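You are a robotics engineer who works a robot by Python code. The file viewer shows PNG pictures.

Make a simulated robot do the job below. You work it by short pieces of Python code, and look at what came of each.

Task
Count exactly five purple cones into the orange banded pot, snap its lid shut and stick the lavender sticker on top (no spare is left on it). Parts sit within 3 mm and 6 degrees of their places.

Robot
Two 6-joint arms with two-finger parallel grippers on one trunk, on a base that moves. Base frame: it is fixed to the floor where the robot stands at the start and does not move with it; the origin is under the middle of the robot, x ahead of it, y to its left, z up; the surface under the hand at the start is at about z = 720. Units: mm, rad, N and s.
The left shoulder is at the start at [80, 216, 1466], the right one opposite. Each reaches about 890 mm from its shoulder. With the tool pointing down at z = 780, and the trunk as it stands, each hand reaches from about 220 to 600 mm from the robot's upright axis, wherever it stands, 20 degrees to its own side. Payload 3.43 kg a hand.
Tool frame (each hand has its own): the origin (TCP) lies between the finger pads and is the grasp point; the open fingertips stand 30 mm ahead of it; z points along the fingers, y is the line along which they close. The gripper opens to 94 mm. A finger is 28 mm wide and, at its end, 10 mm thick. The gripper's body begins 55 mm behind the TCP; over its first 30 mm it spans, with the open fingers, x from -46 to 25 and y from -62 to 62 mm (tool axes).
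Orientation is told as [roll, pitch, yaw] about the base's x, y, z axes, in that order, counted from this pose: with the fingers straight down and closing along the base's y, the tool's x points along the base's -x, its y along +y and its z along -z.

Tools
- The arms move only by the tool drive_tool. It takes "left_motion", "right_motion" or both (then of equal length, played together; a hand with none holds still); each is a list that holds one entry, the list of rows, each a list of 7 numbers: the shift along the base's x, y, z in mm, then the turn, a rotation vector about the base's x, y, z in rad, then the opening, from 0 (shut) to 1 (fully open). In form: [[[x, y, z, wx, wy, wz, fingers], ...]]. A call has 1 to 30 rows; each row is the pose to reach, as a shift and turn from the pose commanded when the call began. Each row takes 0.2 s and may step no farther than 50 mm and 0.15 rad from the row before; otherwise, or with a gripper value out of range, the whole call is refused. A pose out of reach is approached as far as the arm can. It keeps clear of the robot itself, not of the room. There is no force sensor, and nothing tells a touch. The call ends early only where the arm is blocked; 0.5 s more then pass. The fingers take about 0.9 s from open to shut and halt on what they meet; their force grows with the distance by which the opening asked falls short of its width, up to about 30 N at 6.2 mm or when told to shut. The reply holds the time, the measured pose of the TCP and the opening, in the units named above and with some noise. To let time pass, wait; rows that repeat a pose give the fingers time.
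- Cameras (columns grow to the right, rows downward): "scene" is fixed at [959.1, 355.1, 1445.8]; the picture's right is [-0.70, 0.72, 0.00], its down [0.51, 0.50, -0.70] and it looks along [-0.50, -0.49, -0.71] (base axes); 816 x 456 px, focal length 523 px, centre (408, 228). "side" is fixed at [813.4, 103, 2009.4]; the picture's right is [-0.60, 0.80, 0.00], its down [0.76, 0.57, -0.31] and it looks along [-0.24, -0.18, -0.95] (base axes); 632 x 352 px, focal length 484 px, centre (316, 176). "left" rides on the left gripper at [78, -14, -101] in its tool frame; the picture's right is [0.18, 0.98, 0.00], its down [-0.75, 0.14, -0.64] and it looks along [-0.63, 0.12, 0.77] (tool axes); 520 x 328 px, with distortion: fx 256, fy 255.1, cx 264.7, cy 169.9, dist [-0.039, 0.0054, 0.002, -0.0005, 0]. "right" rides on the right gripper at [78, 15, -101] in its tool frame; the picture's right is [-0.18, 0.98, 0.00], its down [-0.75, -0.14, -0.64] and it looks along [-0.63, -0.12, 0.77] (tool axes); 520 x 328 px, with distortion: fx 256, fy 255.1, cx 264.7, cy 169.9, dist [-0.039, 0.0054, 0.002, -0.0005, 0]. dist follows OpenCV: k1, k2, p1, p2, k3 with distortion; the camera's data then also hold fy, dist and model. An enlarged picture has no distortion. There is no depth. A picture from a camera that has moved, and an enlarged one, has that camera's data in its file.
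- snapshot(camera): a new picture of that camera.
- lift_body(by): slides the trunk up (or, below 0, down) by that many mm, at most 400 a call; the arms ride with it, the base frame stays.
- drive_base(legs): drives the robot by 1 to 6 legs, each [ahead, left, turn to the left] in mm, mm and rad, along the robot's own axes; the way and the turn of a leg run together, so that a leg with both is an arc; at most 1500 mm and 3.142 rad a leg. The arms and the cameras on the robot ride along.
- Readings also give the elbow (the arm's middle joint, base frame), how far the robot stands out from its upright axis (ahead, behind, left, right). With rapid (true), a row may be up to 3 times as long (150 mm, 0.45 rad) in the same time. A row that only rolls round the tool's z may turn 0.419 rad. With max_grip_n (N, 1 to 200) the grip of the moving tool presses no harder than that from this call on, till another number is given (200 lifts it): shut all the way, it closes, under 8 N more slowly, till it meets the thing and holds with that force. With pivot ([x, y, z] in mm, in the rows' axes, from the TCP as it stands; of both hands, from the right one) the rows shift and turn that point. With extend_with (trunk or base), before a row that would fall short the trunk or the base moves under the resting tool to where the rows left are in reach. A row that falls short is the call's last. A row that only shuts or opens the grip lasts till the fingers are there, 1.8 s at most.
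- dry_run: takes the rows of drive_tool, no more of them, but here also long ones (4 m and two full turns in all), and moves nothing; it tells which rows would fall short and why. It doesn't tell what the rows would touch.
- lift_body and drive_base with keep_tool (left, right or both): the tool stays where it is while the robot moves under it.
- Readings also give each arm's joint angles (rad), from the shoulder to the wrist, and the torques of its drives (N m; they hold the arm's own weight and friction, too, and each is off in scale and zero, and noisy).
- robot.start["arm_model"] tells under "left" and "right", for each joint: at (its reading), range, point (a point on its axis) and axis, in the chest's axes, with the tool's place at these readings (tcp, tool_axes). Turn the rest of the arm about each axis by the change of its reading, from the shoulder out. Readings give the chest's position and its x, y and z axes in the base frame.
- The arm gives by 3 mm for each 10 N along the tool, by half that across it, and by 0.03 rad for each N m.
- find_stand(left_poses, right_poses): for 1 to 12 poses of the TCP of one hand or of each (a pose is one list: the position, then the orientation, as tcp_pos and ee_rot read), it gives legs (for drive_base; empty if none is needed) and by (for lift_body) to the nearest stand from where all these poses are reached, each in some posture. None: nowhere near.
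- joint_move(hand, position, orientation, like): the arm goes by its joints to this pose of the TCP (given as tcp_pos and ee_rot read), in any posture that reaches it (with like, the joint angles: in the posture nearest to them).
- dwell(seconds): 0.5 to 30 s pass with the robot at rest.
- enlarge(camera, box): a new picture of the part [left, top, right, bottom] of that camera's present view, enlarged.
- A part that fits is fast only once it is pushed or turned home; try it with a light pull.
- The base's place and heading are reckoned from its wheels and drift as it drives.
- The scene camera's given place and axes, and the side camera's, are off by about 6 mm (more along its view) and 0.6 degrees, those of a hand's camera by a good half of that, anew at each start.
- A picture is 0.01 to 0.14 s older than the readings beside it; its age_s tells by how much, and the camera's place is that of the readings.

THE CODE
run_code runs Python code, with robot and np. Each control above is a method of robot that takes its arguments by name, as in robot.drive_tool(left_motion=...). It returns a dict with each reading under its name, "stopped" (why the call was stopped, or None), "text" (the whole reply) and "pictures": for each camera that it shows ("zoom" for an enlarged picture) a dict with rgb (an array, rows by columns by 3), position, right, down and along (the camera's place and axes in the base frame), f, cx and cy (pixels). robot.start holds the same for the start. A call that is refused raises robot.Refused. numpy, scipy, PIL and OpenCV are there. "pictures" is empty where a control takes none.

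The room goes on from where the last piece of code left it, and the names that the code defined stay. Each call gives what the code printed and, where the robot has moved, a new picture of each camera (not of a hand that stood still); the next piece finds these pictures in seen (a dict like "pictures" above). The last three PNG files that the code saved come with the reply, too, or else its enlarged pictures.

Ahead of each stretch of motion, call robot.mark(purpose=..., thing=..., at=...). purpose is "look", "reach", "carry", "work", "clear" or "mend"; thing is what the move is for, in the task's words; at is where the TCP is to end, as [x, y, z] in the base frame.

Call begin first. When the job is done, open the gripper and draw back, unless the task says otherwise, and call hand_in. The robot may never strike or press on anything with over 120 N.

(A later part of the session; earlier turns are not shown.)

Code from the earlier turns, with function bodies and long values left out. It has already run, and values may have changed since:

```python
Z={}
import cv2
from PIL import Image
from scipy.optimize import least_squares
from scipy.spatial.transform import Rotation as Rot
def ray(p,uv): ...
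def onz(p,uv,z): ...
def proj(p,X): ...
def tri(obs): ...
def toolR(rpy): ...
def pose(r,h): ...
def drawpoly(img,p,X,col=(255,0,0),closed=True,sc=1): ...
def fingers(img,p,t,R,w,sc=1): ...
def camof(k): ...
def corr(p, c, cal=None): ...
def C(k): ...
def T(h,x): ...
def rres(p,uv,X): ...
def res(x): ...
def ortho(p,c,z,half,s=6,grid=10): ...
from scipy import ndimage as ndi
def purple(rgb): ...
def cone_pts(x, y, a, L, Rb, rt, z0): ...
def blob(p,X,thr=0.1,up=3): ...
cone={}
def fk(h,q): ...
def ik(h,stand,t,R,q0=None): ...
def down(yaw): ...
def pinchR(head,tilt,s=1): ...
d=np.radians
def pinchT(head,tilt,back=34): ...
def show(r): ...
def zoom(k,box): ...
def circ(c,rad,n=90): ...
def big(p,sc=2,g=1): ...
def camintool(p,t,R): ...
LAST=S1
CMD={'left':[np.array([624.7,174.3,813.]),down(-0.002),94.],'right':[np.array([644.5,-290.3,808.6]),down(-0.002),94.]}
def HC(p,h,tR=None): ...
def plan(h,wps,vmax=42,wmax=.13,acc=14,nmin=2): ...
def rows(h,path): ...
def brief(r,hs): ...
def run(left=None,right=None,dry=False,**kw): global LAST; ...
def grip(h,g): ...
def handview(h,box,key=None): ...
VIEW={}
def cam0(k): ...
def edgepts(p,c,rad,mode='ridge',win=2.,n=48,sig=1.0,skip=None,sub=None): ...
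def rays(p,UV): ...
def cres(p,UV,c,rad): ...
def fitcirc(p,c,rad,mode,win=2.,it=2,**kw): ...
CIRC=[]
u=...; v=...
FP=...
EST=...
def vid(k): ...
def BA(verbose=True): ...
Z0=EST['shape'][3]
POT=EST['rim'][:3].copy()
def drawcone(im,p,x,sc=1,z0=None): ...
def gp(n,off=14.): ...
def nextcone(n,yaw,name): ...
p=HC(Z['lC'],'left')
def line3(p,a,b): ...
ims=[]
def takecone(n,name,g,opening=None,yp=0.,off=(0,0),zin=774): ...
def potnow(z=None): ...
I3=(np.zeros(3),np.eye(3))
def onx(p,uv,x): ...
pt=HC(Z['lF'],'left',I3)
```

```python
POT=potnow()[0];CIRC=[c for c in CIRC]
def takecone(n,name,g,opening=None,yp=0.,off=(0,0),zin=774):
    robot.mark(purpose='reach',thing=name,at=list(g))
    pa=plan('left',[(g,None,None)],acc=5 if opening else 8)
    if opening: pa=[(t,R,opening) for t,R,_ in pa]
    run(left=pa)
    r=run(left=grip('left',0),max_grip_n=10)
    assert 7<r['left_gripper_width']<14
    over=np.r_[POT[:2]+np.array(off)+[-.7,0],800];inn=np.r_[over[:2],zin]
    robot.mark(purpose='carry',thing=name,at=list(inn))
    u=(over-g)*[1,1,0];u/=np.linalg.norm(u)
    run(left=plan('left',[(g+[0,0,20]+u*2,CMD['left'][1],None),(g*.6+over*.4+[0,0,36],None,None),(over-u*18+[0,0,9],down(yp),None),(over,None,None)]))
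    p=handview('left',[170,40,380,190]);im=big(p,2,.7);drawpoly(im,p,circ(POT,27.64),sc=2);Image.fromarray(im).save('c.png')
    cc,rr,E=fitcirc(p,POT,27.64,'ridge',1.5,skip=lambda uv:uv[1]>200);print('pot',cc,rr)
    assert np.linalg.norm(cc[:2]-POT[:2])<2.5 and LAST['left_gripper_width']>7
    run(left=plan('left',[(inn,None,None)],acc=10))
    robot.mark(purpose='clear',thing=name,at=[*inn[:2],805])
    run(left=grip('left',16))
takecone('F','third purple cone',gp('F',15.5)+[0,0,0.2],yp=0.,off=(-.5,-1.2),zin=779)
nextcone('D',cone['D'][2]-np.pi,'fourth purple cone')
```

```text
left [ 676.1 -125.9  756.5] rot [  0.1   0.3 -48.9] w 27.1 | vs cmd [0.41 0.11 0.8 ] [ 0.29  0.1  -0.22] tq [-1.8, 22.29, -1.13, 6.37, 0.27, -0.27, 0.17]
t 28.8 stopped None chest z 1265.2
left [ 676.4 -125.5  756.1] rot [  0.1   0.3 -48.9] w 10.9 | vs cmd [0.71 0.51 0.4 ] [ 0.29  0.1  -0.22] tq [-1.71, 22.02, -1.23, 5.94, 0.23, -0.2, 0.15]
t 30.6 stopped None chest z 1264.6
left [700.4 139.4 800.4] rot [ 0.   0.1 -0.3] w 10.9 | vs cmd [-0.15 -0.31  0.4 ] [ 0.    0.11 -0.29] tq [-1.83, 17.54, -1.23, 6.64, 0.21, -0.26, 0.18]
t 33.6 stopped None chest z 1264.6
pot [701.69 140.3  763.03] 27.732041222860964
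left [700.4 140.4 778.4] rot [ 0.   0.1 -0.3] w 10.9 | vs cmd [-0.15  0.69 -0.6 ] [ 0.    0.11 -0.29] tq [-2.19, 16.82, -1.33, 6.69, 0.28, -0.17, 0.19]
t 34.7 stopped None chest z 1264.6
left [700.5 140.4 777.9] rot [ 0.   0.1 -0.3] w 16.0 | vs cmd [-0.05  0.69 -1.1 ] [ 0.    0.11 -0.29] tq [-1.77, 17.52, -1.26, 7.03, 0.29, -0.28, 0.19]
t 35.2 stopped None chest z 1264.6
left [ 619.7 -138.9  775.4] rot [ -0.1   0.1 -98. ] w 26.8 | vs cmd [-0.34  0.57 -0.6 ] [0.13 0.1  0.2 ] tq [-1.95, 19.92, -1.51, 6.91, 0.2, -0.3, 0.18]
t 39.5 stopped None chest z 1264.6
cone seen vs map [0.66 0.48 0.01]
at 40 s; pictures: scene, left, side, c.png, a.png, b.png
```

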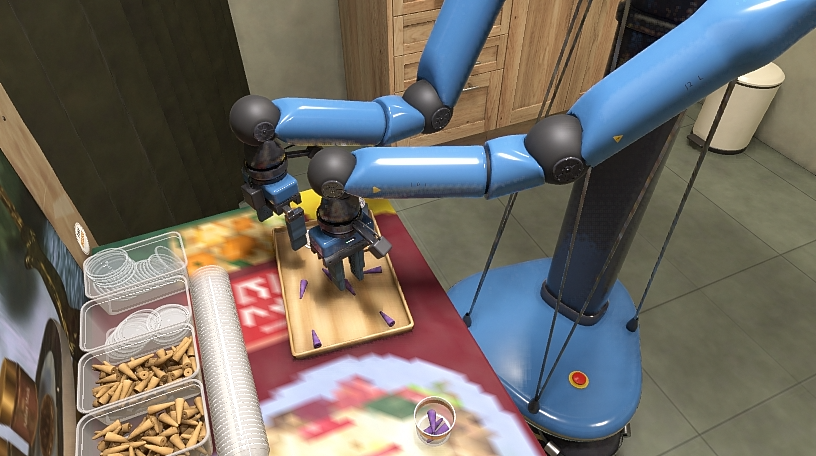

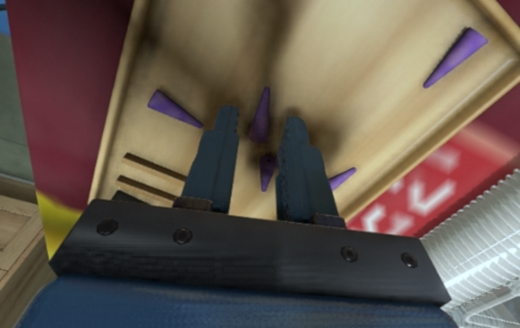

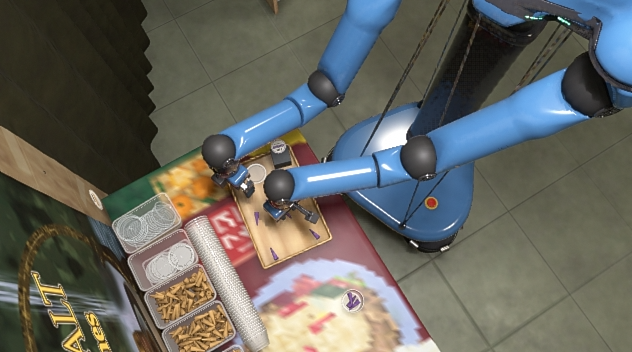

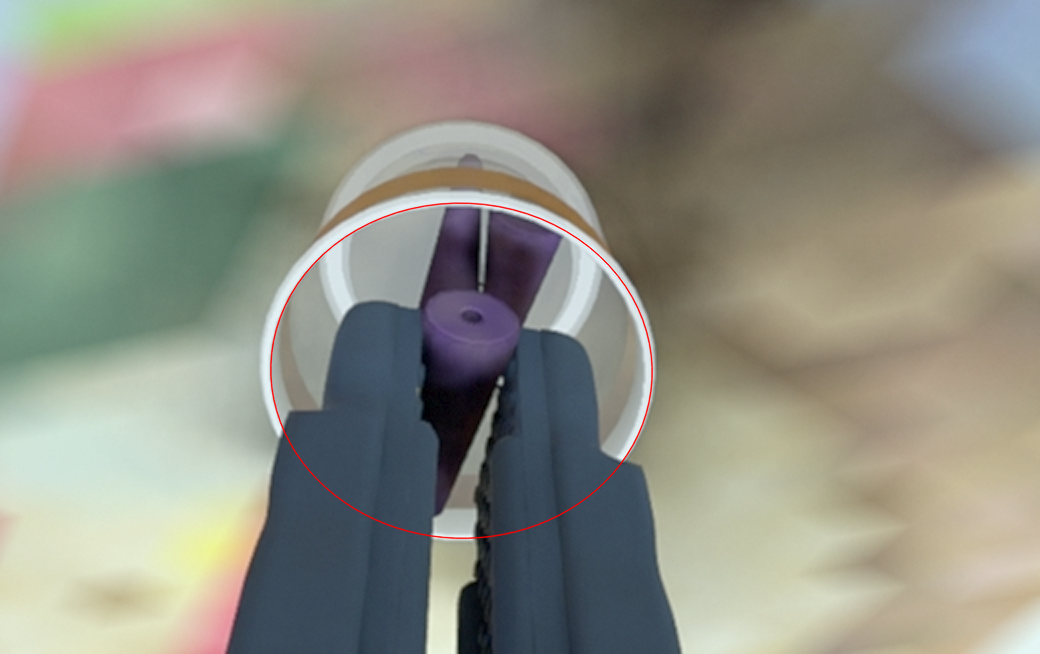

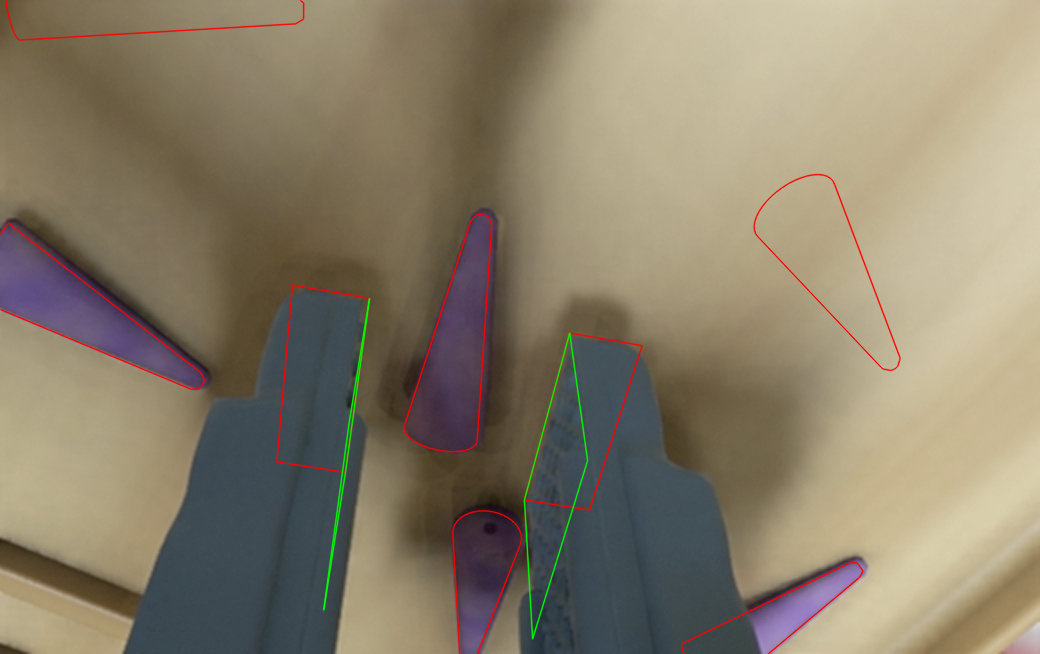

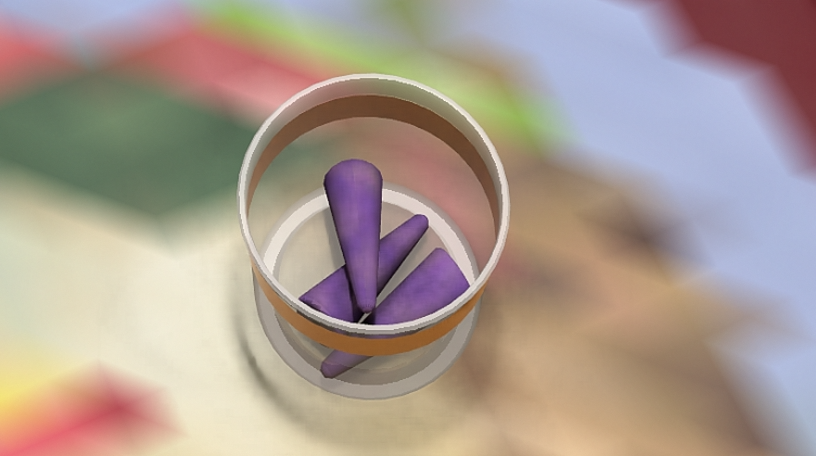

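```python
POT=potnow()[0];print(POT)
zoom('dP',[325,283,380,320])
print(onz(C('sP'),(366,306),740),onz(C('sP'),(353,175),729))
Image.fromarray(np.hstack([ortho(C('dP'),POT,732,36,8),ortho(C('sP'),POT,732,36,8)])).save('a.png')
Image.fromarray(Z['dP']['rgb']).save('b.png')
```

```text
[701.07 140.24 763.03]
[710.98 148.19 740.  ] [687.38 122.82 729.  ]
at 40 s; pictures: a.png, b.png
```

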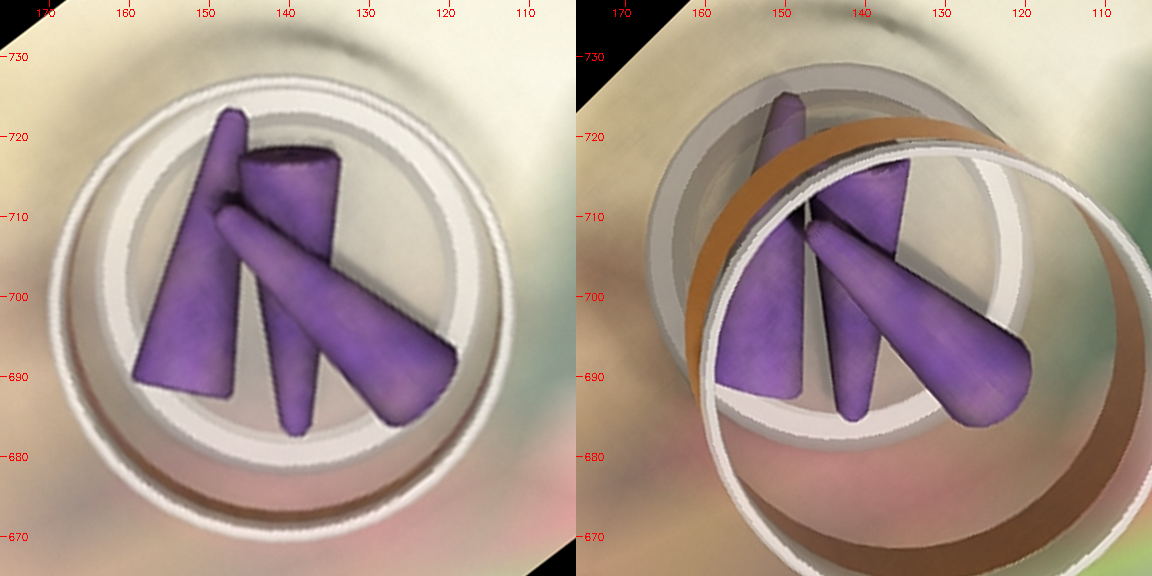

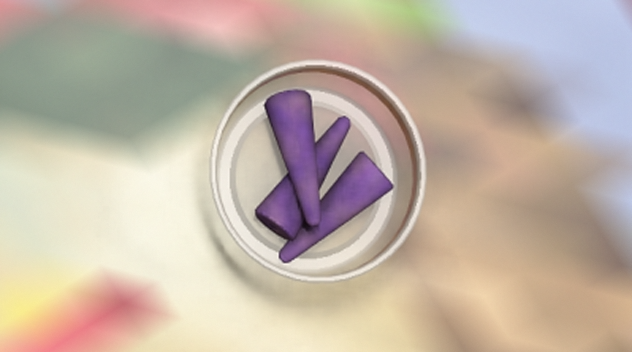

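```python
takecone('D','fourth purple cone',gp('D',15.5)+[0.3,0,0.2],yp=d(-132),off=(-0.3,0.9),zin=779)
nextcone('H',cone['H'][2],'fifth purple cone')
```

```text
left [ 620.2 -137.7  756.6] rot [  0.3  -0.1 -98.1] w 26.8 | vs cmd [-0.36  0.28  0.9 ] [-0.1  -0.28  0.09] tq [-1.73, 19.84, -1.16, 7.0, 0.24, -0.3, 0.18]
t 40.9 stopped None chest z 1264.6
left [ 620.7 -137.9  756.7] rot [  0.3  -0.1 -98.1] w 10.7 | vs cmd [0.14 0.08 1.  ] [-0.1  -0.28  0.09] tq [-1.73, 20.31, -1.35, 6.5, 0.26, -0.16, 0.15]
t 42.4 stopped None chest z 1264.6
left [700.7 141.8 800.9] rot [  -0.1    0.2 -132.2] w 10.7 | vs cmd [0.63 0.66 0.9 ] [ 0.2  -0.03 -0.18] tq [-2.2, 17.09, -1.38, 7.11, 0.13, -0.14, 0.13]
t 45.1 stopped None chest z 1264.6
pot [701.48 140.58 763.03] 27.754301210961096
left [700.7 142.2 779.8] rot [  -0.1    0.3 -132.2] w 10.7 | vs cmd [0.63 1.06 0.8 ] [ 0.29 -0.11 -0.18] tq [-1.65, 16.71, -1.25, 6.99, 0.25, -0.18, 0.11]
t 46.1 stopped None chest z 1264.6
left [700.9 142.2 779.4] rot [  -0.1    0.3 -132.2] w 15.6 | vs cmd [0.83 1.06 0.4 ] [ 0.29 -0.11 -0.18] tq [-1.75, 17.42, -1.27, 6.87, 0.2, -0.24, 0.16]
t 46.9 stopped None chest z 1264.6
left [620.6 -41.6 775.3] rot [  0.    0.2 -98.2] w 26.6 | vs cmd [ 1.06  0.15 -0.7 ] [ 0.23 -0.03  0.13] tq [-1.45, 16.48, -1.5, 7.19, 0.28, -0.26, 0.13]
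t 49.6 stopped None chest z 1264.6
cone seen vs map [ 0.52  0.94 -0.  ]
at 50 s; pictures: scene, left, side, c.png, a.png, b.png
```

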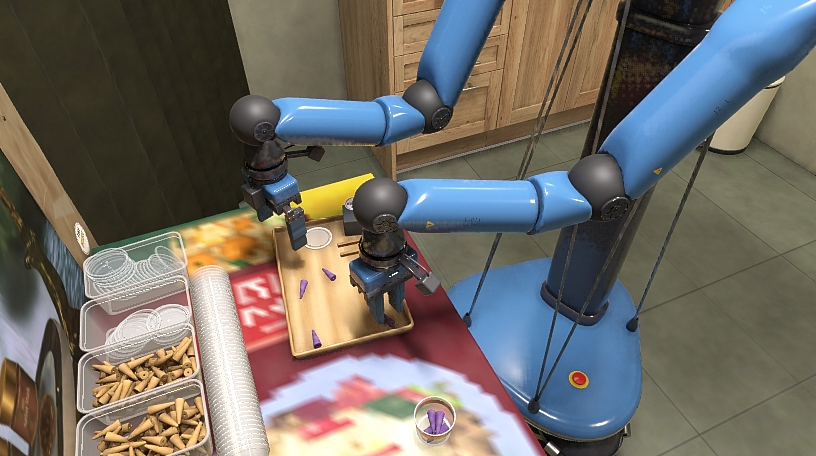

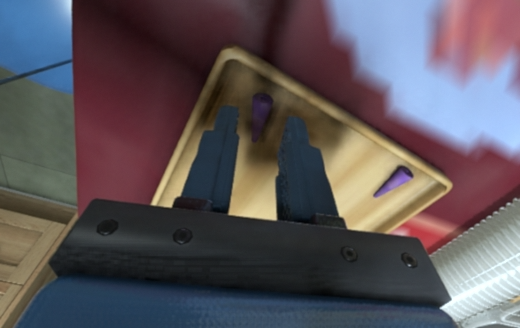

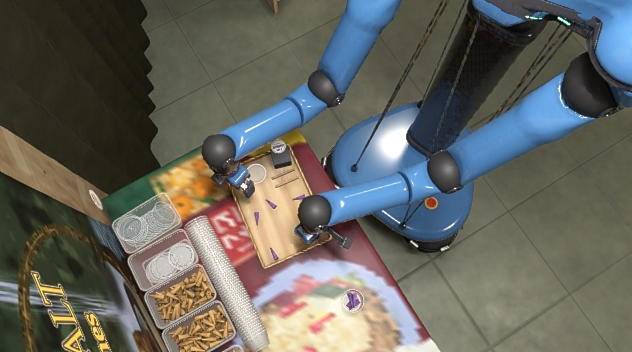

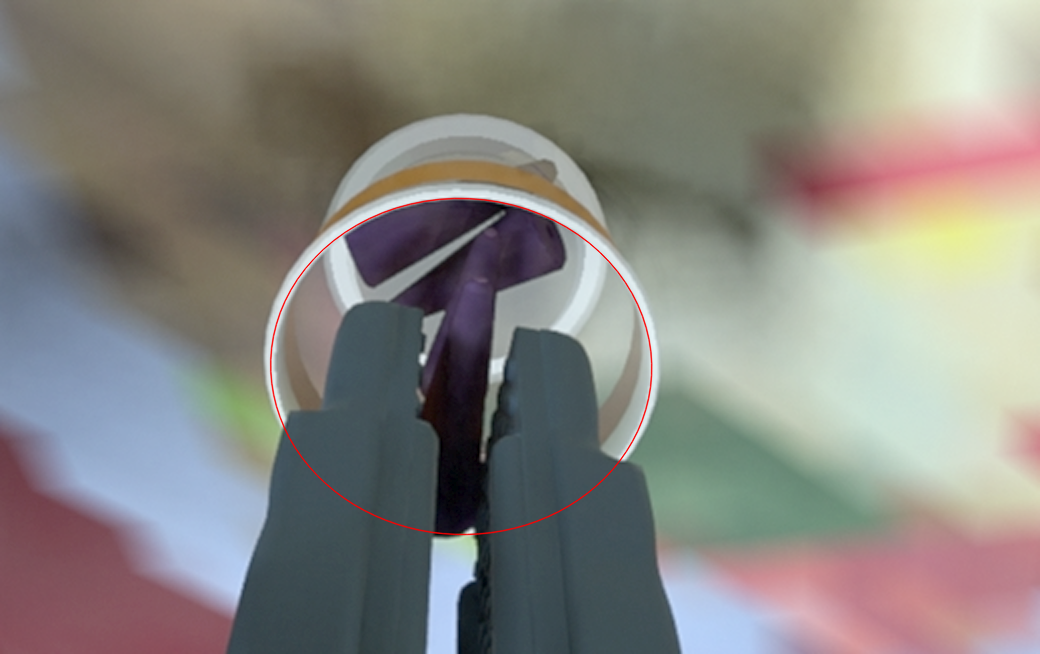

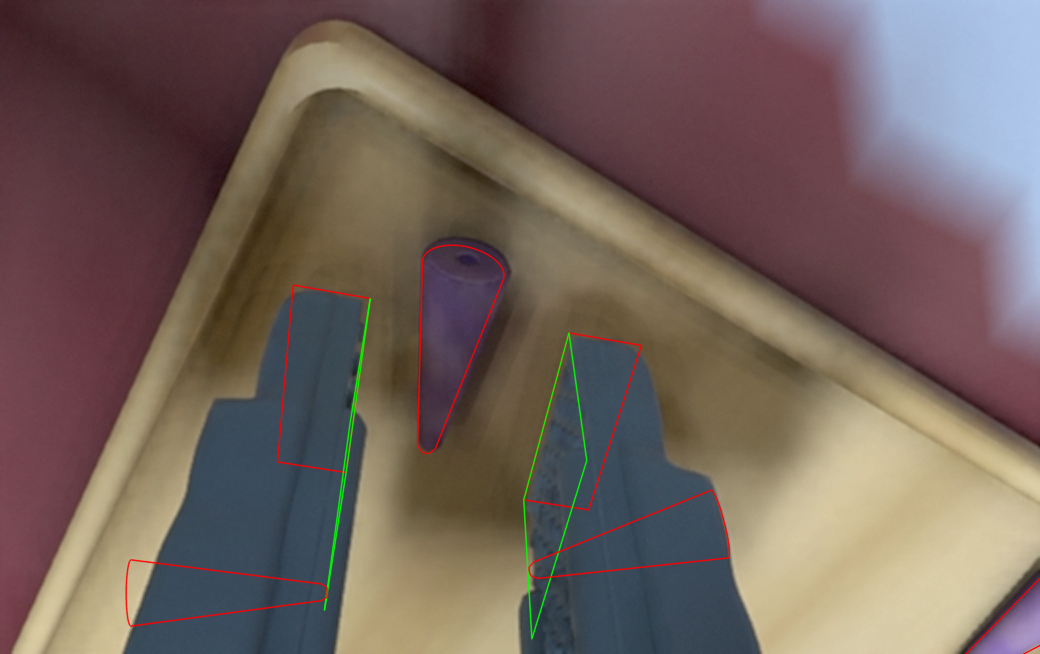

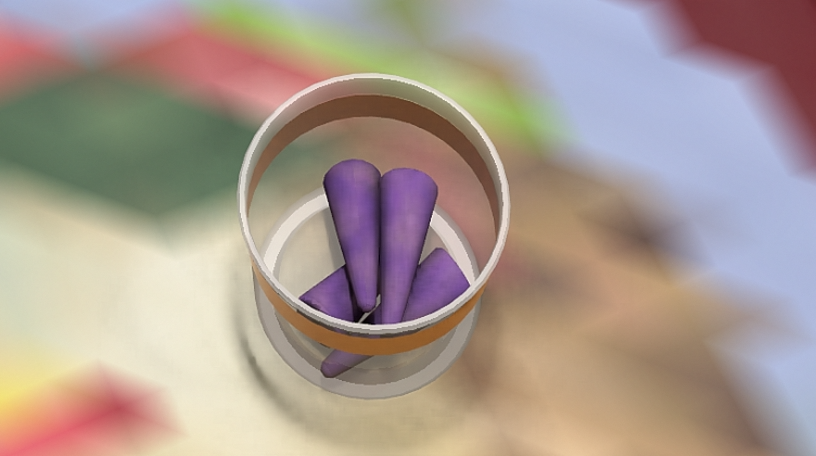

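```python
POT=potnow()[0];print(POT)
takecone('H','fifth purple cone',gp('H',16.5)+[0,0,0.],opening=20,yp=d(-130),off=(0.2,-0.4),zin=780)
LID=EST['lid'][:3].copy();YL=d(55)
t=CMD['left'][0]
pl=plan('left',[(np.r_[t[:2],799],None,16),(np.r_[t[:2],812]+[-4,25,0],None,None),([670,320,815],None,16)])
pr=plan('right',[(np.r_[LID[:2],797]+[0.8,-0.6,0],down(YL),66)])
robot.mark(purpose='reach',thing='lid',at=[LID[0],LID[1],754.5])
run(left=pl,right=pr)
p=handview('right',[150,0,380,170],'rL')
im=big(p,2,.8);fingers(im,p,*pose(LAST,'right'),LAST['right_gripper_width'],2);drawpoly(im,p,circ(LID,29.04),sc=2);Image.fromarray(im).save('a.png')
POT=potnow()[0];print(POT);zoom('dP',[325,283,380,320])
Image.fromarray(np.hstack([ortho(C('dP'),POT,740,36,8),ortho(C('sP'),POT,740,36,8)])).save('b.png')
```

```text
[700.98 140.21 763.03]
left [619.2 -43.1 755.9] rot [ -0.1   0.2 -98.2] w 19.9 | vs cmd [0.03 1.12 0.4 ] [0.24 0.08 0.13] tq [-1.4, 17.38, -1.16, 6.79, 0.25, -0.24, 0.16]
t 51.2 stopped None chest z 1264.6
left [619.2 -42.6 755.7] rot [ -0.1   0.2 -98.2] w 10.4 | vs cmd [0.03 1.62 0.2 ] [0.24 0.08 0.13] tq [-1.49, 16.44, -1.29, 6.64, 0.23, -0.28, 0.15]
t 52.4 stopped None chest z 1264.6
left [700.5 139.9 800.4] rot [  -0.1   -0.1 -129.9] w 10.4 | vs cmd [0.02 0.09 0.4 ] [0.03 0.12 0.05] tq [-1.98, 16.74, -1.17, 7.03, 0.16, -0.18, 0.19]
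t 54.8 stopped None chest z 1264.6
pot [701.02 140.38 763.03] 27.67038958990676
left [700.3 139.8 780.1] rot [  -0.1    0.  -129.9] w 10.4 | vs cmd [-0.18 -0.01  0.1 ] [0.07 0.09 0.05] tq [-1.74, 16.87, -1.25, 7.16, 0.27, -0.17, 0.17]
t 55.9 stopped None chest z 1264.6
left [700.5 139.8 780.5] rot [  -0.1    0.  -129.9] w 16.5 | vs cmd [ 0.02 -0.01  0.5 ] [0.07 0.09 0.05] tq [-1.82, 17.37, -1.2, 7.01, 0.26, -0.29, 0.16]
t 56.5 stopped None chest z 1264.6
left [670.5 320.1 814.5] rot [  -0.1    0.  -129.9] w 16.5 | vs cmd [ 0.5  0.1 -0.5] [0.07 0.09 0.05] tq [-1.91, 15.86, -1.31, 6.77, 0.23, -0.24, 0.18]
right [ 582.9 -275.5  795.7] rot [-0.1 -0.1 55.1] w 66.0 | vs cmd [-1.48  1.34 -1.3 ] [ 0.03 -0.16  0.06] tq [-0.73, 10.44, -0.53, 5.22, 0.13, 0.0, 0.34]
t 59.2 stopped None chest z 1264.6
[700.98 140.22 763.03]
at 59 s; pictures: scene, right, left, side, c.png, a.png, b.png
```

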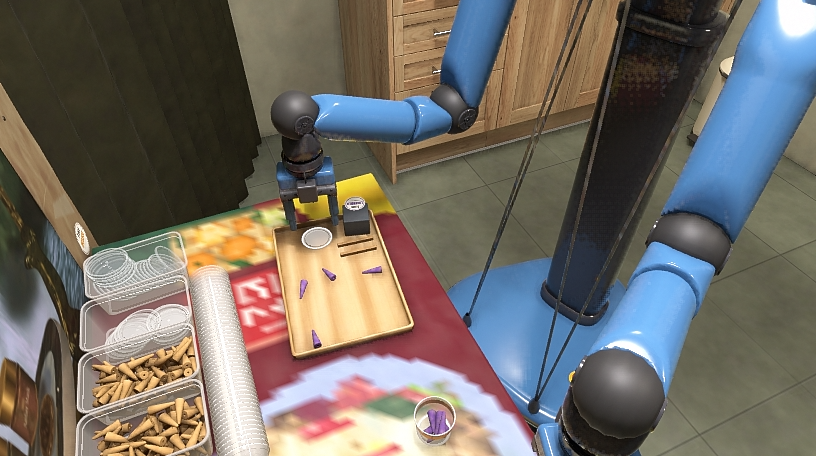

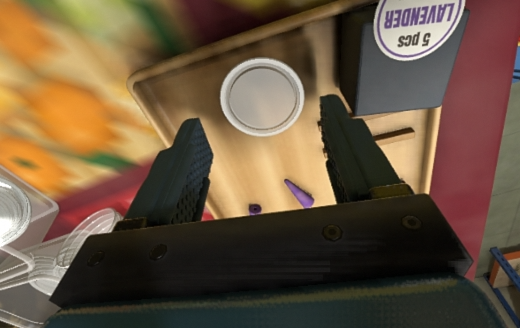

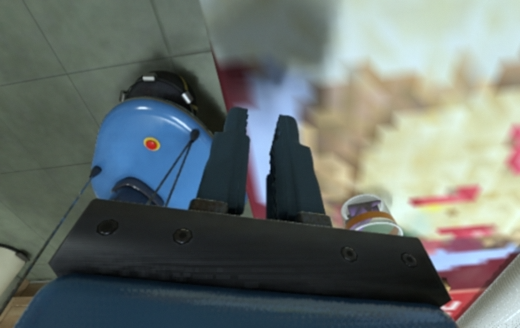

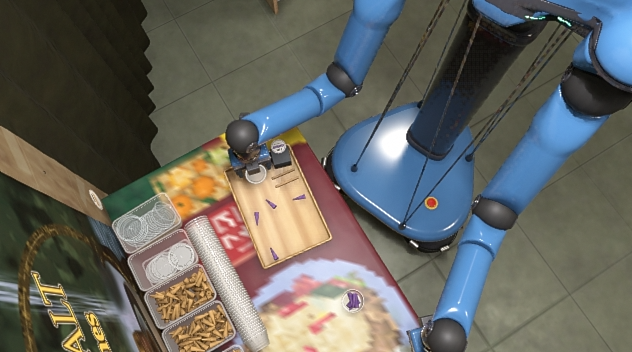

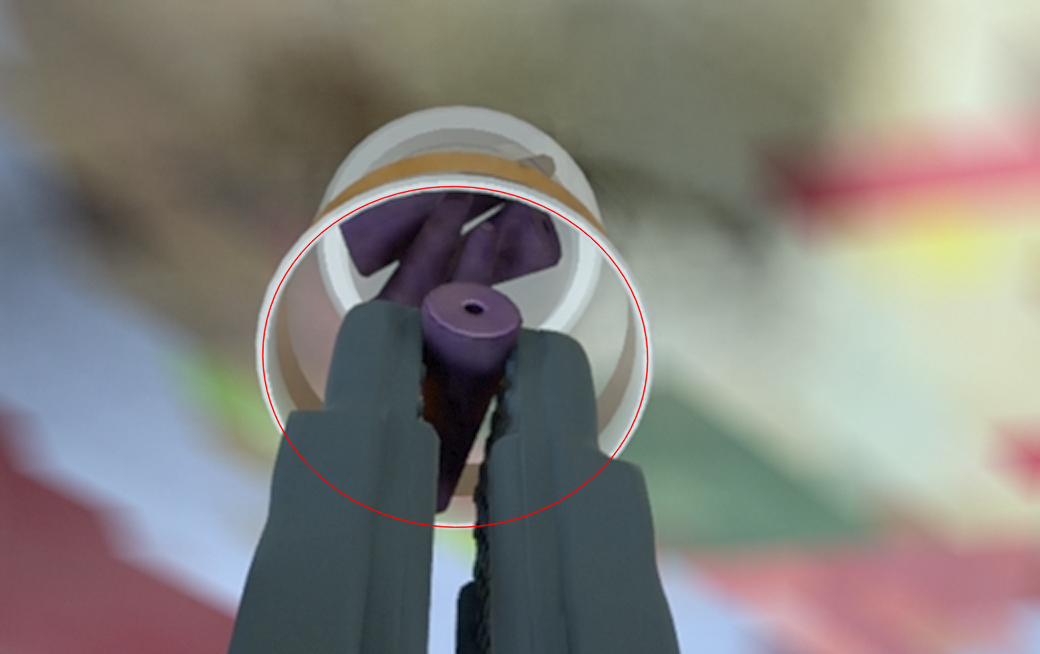

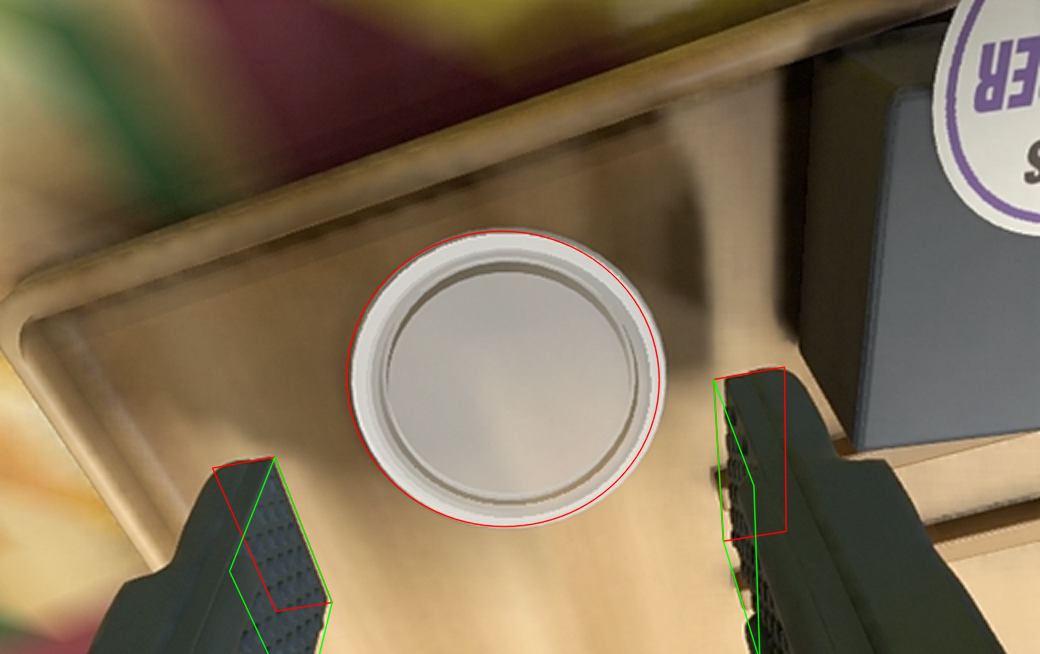

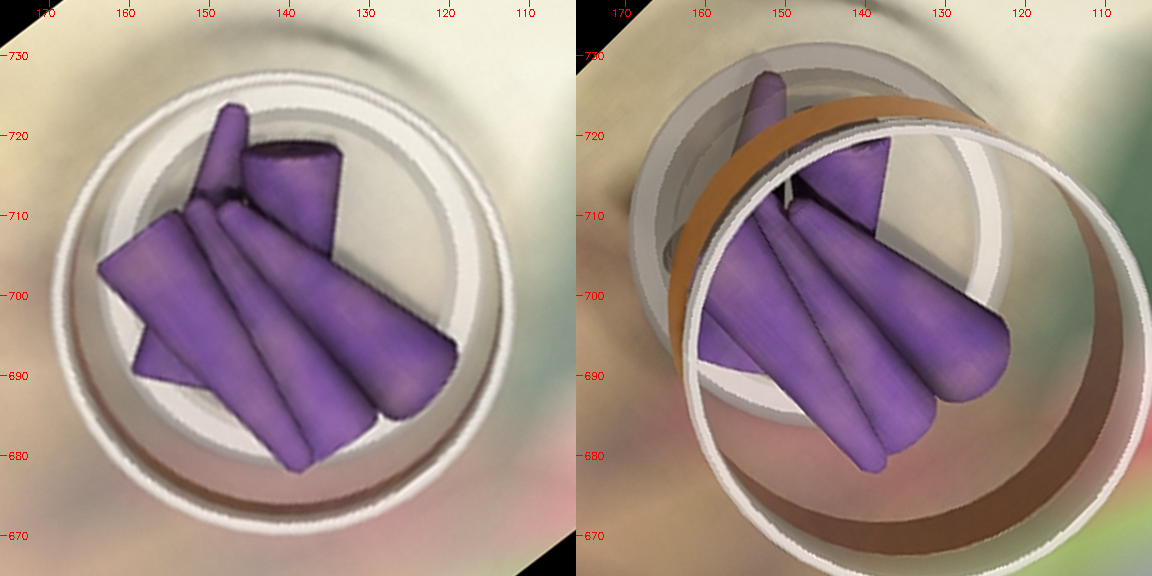

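```python
pL=handview('right',[212,52,312,142],'rL2');pS=handview('right',[330,0,490,125],'rS');zoom('sL',[270,190,350,255])
cc,rr,E=fitcirc(pL,LID,29.04,'fall',1.5);print(cc,rr,len(E));CIRC.append(('rL2','lid',E))
cc,rr,E=fitcirc(pS,EST['stk'][:3],17.9,'valley',1.8);print(cc,rr,len(E));CIRC.append(('rS','stk',E))
Image.fromarray(big(pL,2)).save('a.png');Image.fromarray(big(pS,2,.8)).save('b.png')
im=Z['sL']['rgb'].copy();fingers(im,C('sL'),*pose(LAST,'right'),66);Image.fromarray(im).save('c.png')
FP+=[('rL','rL',[13.4,-33,29.4],(136,229.5),.8),('rL','rL',[-13.4,-33,29.4],(165,301),1.),('rL','rL',[13.4,33,29.4],(362,189),.8)]
CIRC=[c for c in CIRC if c[0] not in('lPC',)]
BA(False)
```

```text
[ 583.11 -275.27  727.84] 29.081075040637106 43
[ 490.73 -265.6   764.01] 17.9150334874274 29
cost 50.54494742789693 1826
scene [-2.57 -1.64  1.98] [ 1.09 -0.66 -0.11] [1.8  1.83 1.5 ]
side [ 3.16 -0.93 -2.73] [-0.24  0.03 -0.25] [3.33 3.52 1.72]
left [ 1.41  2.1  -0.38] [ 0.01 -0.02 -0.07] [0.45 0.46 0.55]
right [-2.31  0.45  1.34] [-0.11  0.11  0.16] [0.54 0.57 0.57]
shape [ 34.57   5.91   1.53 724.33] [0.16 0.1  0.12 0.56]
rim [701.42 140.42 762.86  27.63] [0.46 0.42 0.64 0.07]
lid [ 583.88 -276.07  727.85   29.02] [0.39 0.4  0.58 0.06]
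stk [ 491.56 -266.47  764.02   17.91] [0.41 0.44 0.59 0.06]
vl651.5_-80.7_775.9 [-0.25 -0.14 -0.49] [-0.02  0.    0.03] [0.36 0.35 0.47]
vr532.8_-322.7_1007.9 [0.64 0.19 0.07] [-0.   -0.03 -0.04] [0.53 0.48 0.48]
vl513.4_140.2_1013.0 [ 0.23  0.28 -0.33] [0.03 0.01 0.  ] [0.5  0.48 0.5 ]
vl624.7_174.1_813.0 [ 0.14 -0.76  0.3 ] [-0.04 -0.03 -0.04] [0.44 0.43 0.48]
vr644.5_-290.7_808.8 [-0.1   1.03  0.17] [0.03 0.   0.01] [0.4  0.47 0.43]
vl703.2_139.2_801.2 [0.31 0.41 0.43] [ 0.01 -0.   -0.  ] [0.42 0.39 0.59]
vl579.4_-92.7_776.3 [-0.25  0.09 -0.13] [0.   0.01 0.  ] [0.45 0.39 0.57]
vl700.1_142.0_805.3 [ 0. -0. -0.] [0. 0. 0.] [0.6 0.6 0.6]
vl676.4_-124.9_778.1 [-1.02  0.34 -0.42] [ 0.01  0.02 -0.  ] [0.52 0.43 0.65]
vl619.7_-138.9_775.4 [-0.14 -0.19  0.08] [-0.  0. -0.] [0.41 0.45 0.56]
vl620.6_-41.6_775.3 [-0.12 -0.47  0.22] [-0.01  0.   -0.  ] [0.42 0.5  0.59]
vr582.9_-275.5_795.7 [ 0.4  -0.76  0.02] [-0.02 -0.02  0.01] [0.42 0.46 0.47]
[('fsgR', [0.7, 0.5]), ('fsgR', [0.5, -0.3]), ('fdgR', [-0.2, -0.5]), ('fsgL', [0.2, 0.6]), ('fsgL', [0.0, -1.0]), ('fsg2', [1.6, 0.9]), ('fsg2', [0.1, -1.0]), ('fsg3', [0.2, -1.0]), ('fsG', [1.1, -0.3]), ('fsG', [0.9, -0.5]), ('frf1', [0.3, 0.5]), ('frf1', [0.5, -0.1]), ('frf2', [-1.3, 0.6]), ('frf2', [-0.9, -1.1]), ('flf1', [0.5, 0.7]), ('flf1', [0.5, -0.1]), ('flf2', [-0.5, 0.0]), ('flf2', [-0.6, 0.4]), ('flG', [0.4, 0.8]), ('flG', [-0.8, 0.1]), ('flG', [-0.1, -0.4]), ('frL', [0.8, 0.4]), ('frL', [0.2, -0.1]), ('frL', [-1.2, 0.9])]
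at 59 s; pictures: a.png, b.png, c.png
```

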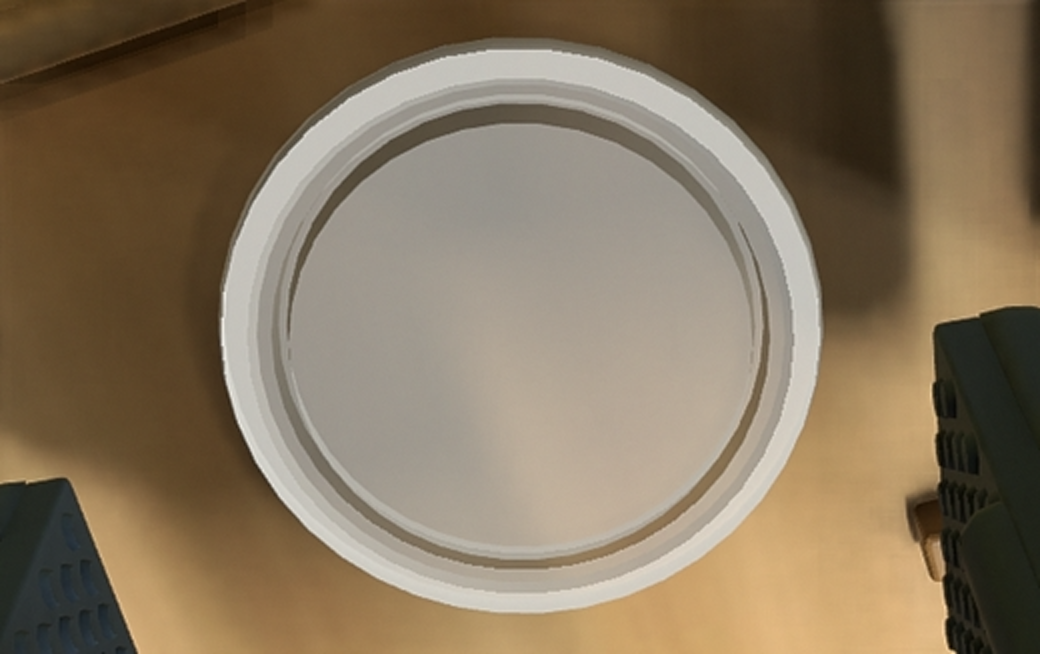

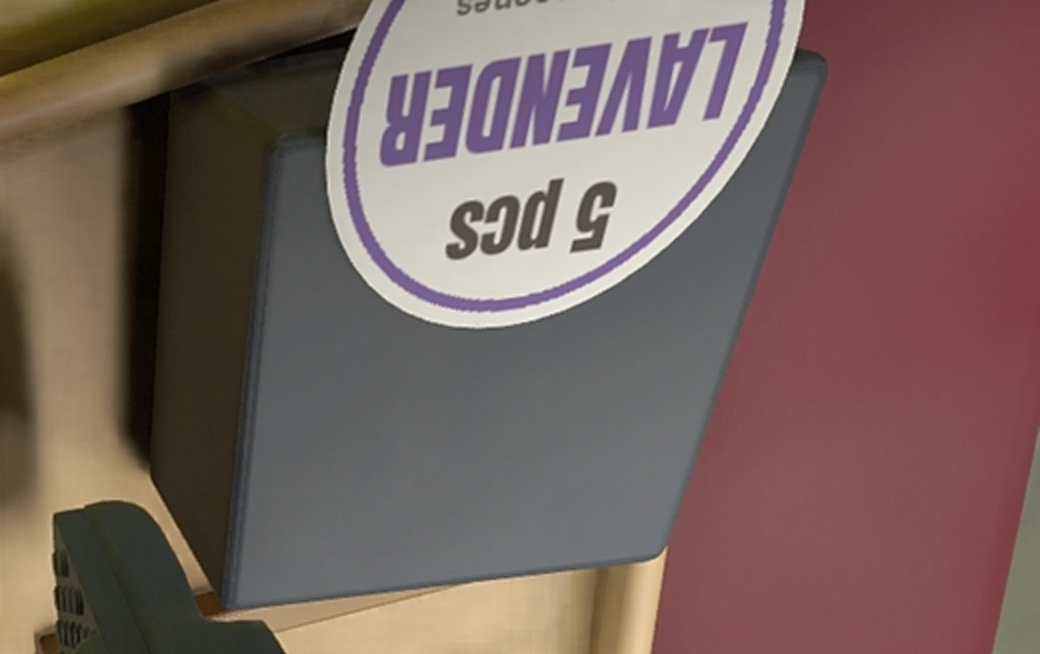

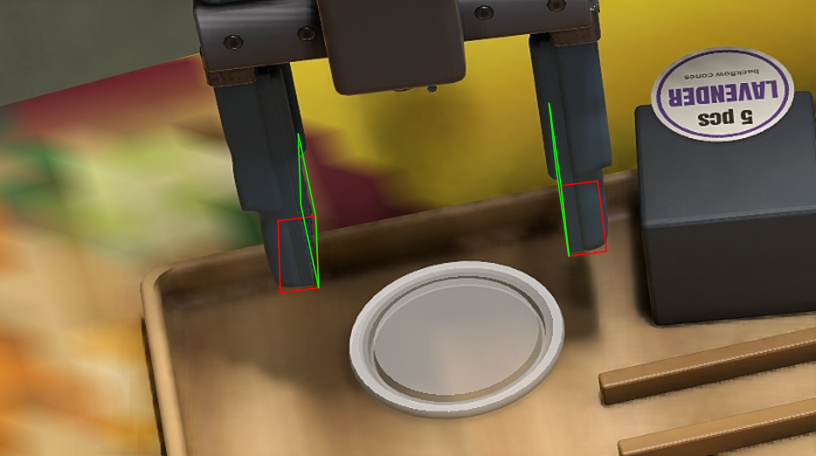

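```python
LID=EST['lid'][:3].copy()
def refined(k):
    h,(t,R),w=VIEW[k];e=EST[vid(k)];return HC(Z[k],h,(t+e[:3],Rot.from_rotvec(e[3:]).as_matrix()@R))
import matplotlib;matplotlib.use('Agg');import matplotlib.pyplot as plt
fig,ax=plt.subplots(4,1,figsize=(13,9))
for i,p in enumerate([refined('rL2'),C('s5')]):
    u=(p['position']-LID)*[1,1,0];hd=np.linalg.norm(u);u/=hd;print('tan',hd/(p['position'][2]-LID[2]))
    for j,sg in enumerate([1,-1]):
        rs=np.arange(18,33,.05);ims=[]
        for da in np.linspace(-.15,.15,25):
            v=Rot.from_euler('z',da).apply(u)*sg;uv=proj(p,LID+np.outer(rs,v))
            ims.append(np.stack([ndi.map_coordinates(p['rgb'][...,c].astype(float),[uv[:,1]-.5,uv[:,0]-.5],order=1) for c in range(3)],1))
        ax[2*i+j].imshow(np.array(ims).astype(np.uint8),extent=[18,33,0,2]);ax[2*i+j].set_title(['hand','scene'][i]+' '+['near','far'][j]);ax[2*i+j].set_xticks(np.arange(18,33.1,1))
plt.tight_layout();plt.savefig('a.png')
p=refined('rL2');u=(p['position']-LID)*[1,1,0];u/=np.linalg.norm(u);v=np.cross([0,0,1],u)
for uv in [(290,340),(753,335),(222,330),(821,330),(249,330),(792,330)]: print(uv,(onz(p,np.array(uv)/2,LID[2])-LID)@np.array([u,v]).T)
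```

```text
Traceback (most recent call last):
  File "code32", line 5, in <module>
    import matplotlib;matplotlib.use('Agg');import matplotlib.pyplot as plt
    ^^^^^^^^^^^^^^^^^
ModuleNotFoundError: No module named 'matplotlib'
at 59 s; pictures: none, as the robot has not moved
```

```python
out=[]
for i,p in enumerate([refined('rL2'),C('s5')]):
    u=(p['position']-LID)*[1,1,0];hd=np.linalg.norm(u);u/=hd;print('tan',hd/(p['position'][2]-LID[2]))
    for j,sg in enumerate([1,-1]):
        rs=np.arange(18,33,1/60);ims=[]
        for da in np.linspace(-.15,.15,90):
            v=Rot.from_euler('z',da).apply(u)*sg;uv=proj(p,LID+np.outer(rs,v))
            ims.append(np.stack([ndi.map_coordinates(p['rgb'][...,c].astype(float),[uv[:,1]-.5,uv[:,0]-.5],order=1) for c in range(3)],1))
        im=np.vstack([np.array(ims).astype(np.uint8),np.full((30,len(rs),3),255,np.uint8)]).copy()
        for a in range(18,33): cv2.line(im,((a-18)*60,85),((a-18)*60,100),(255,0,0));cv2.putText(im,str(a),((a-18)*60-8,113),0,.4,(0,0,0))
        cv2.putText(im,['hand','scene'][i]+' '+['near','far'][j],(5,15),0,.5,(255,0,0));out.append(im)
Image.fromarray(np.vstack(out)).save('a.png')
p=refined('rL2');u=(p['position']-LID)*[1,1,0];u/=np.linalg.norm(u);v=np.cross([0,0,1],u)
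for uv in [(290,340),(753,335),(222,330),(821,330),(249,330),(792,330)]: print(uv,(onz(p,np.array(uv)/2,LID[2])-LID)@np.array([u,v]).T)
```

```text
tan 0.46635938729807447
tan 1.0187573963860599
(290, 340) [ 1.7  22.33]
(753, 335) [  3.1  -22.44]
(222, 330) [ 2.59 28.82]
(821, 330) [  3.73 -28.95]
(249, 330) [ 2.64 26.21]
(792, 330) [  3.68 -26.16]
at 59 s; pictures: a.png
```

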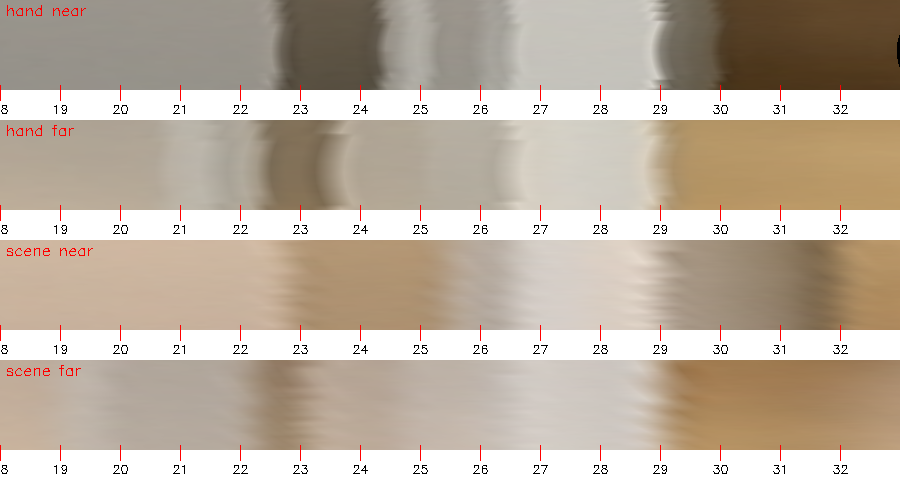

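```python
CMD['right'][0]=np.array([583.3,-276.3,796.0])
g=np.r_[LID[:2],754.3]
robot.mark(purpose='reach',thing='lid',at=list(g))
run(right=plan('right',[(g,None,None)],acc=7))
p=handview('right',[150,50,380,200],'rL3')
im=big(p,2,.8);fingers(im,p,*pose(LAST,'right'),LAST['right_gripper_width'],2);drawpoly(im,p,circ(LID,29.04),sc=2);Image.fromarray(im).save('a.png')
cc,rr,E=fitcirc(p,LID,29.04,'fall',1.5);print(cc,rr,len(E))
zoom('sL2',[285,205,345,255]);im=Z['sL2']['rgb'].copy();Image.fromarray(im).save('b.png')
```

```text
right [ 585.7 -274.6  755. ] rot [ 0.  -0.2 54.9] w 66.0 | vs cmd [1.82 1.47 0.7 ] [ 0.14 -0.1  -0.11] tq [-0.71, 10.76, -0.66, 5.27, 0.09, -0.01, 0.24]
t 60.9 stopped None chest z 1264.6
[ 584.72 -274.66  727.85] 29.240098915599372 43
at 61 s; pictures: scene, right, side, a.png, b.png
```

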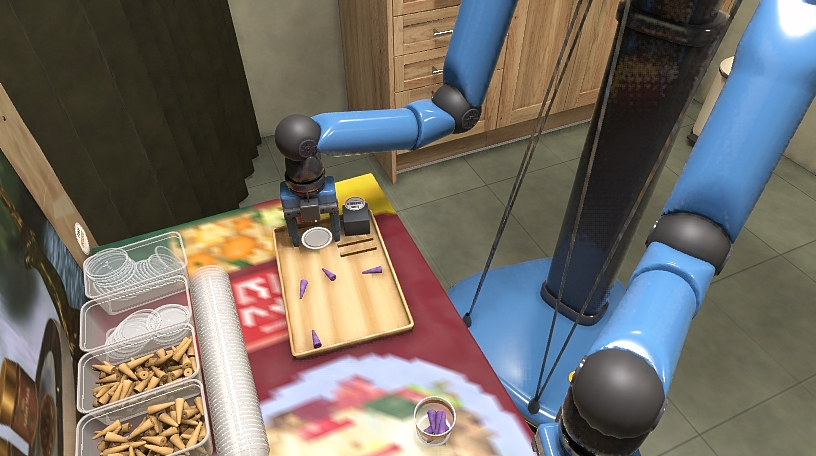

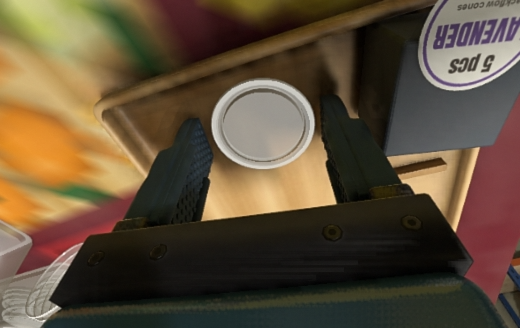

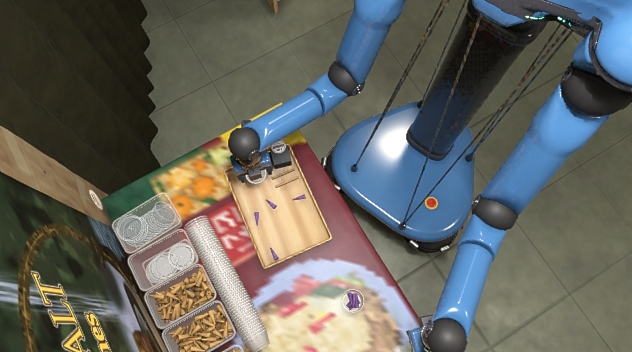

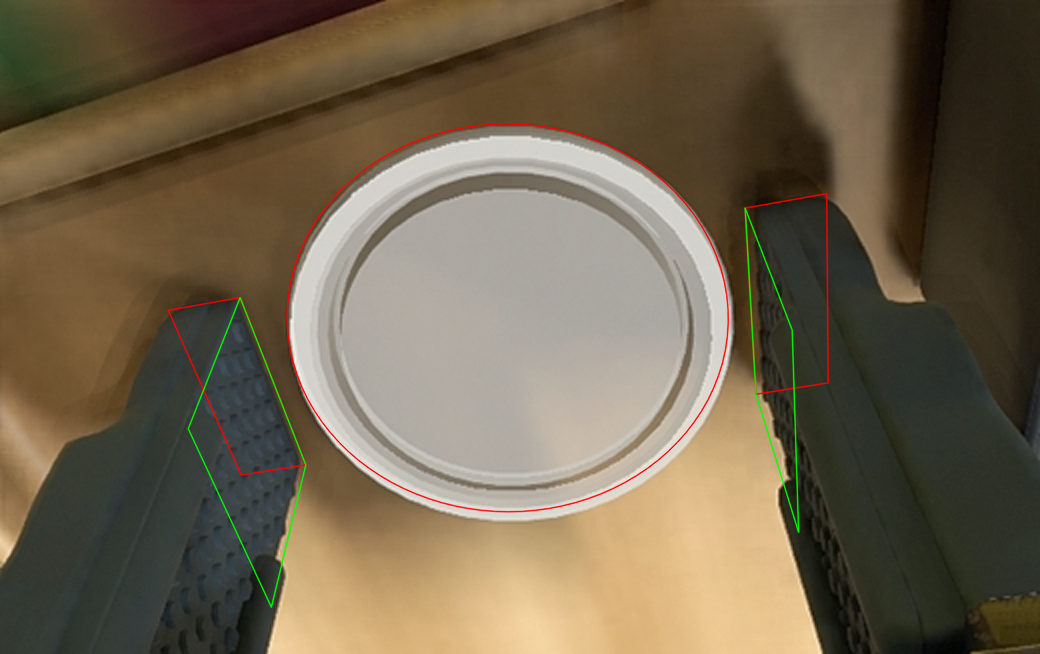

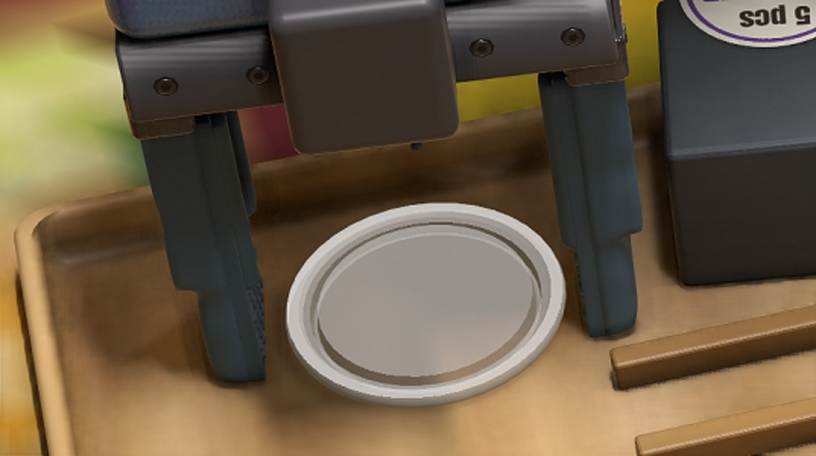

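```python
r=run(right=grip('right',0),max_grip_n=14)
assert 54<r['right_gripper_width']<60
def fit3(p,c,rad,mode,win=2.,**kw):
    c,rr,E=fitcirc(p,c,rad,mode,win,**kw)
    s=least_squares(lambda x:cres(p,E,x,rad),c,loss='cauchy',f_scale=.15);return s.x,len(E),np.std(s.fun)
def intool(h,X): t,R=pose(LAST,h);return R.T@(X-t)
p=handview('right',[180,55,350,190]);c,n,e=fit3(p,LID,29.02,'fall');print('lid in tool',intool('right',c),n,e)
over=np.r_[POT[:2],799.5]
robot.mark(purpose='carry',thing='lid',at=[*over[:2],790])
g=CMD['right'][0];u=(over-g)*[1,1,0];u/=np.linalg.norm(u)
pa=plan('right',[(g+[3,1,24],None,None),(g+[16,22,44],None,None),(g*.35+over*.65+[0,0,28],None,None),(over-u*25+[0,0,7],None,None),(over,None,None)],acc=10)
run(right=pa)
p=handview('right',[180,45,350,180],'rO');Image.fromarray(big(p,2)).save('a.png')
zoom('sO',[390,375,490,450]);Image.fromarray(Z['sO']['rgb']).save('b.png')
```

```text
right [ 584.4 -275.2  754.6] rot [ 0.  -0.2 54.9] w 57.3 | vs cmd [0.52 0.87 0.3 ] [ 0.14 -0.1  -0.11] tq [-0.35, 10.95, -0.28, 4.78, 0.17, 0.15, 0.3]
t 62.1 stopped None chest z 1264.6
lid in tool [ 1.46  0.25 26.6 ] 41 0.0637039152940756
right [701.2 140.3 798.8] rot [ 0.  -0.2 54.9] w 57.0 | vs cmd [ 0.22  0.08 -0.7 ] [ 0.14 -0.1  -0.11] tq [-0.99, 20.39, -0.77, 5.41, 0.13, 0.07, 0.37]
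t 65.7 stopped None chest z 1264.6
at 66 s; pictures: scene, right, side, a.png, b.png
```

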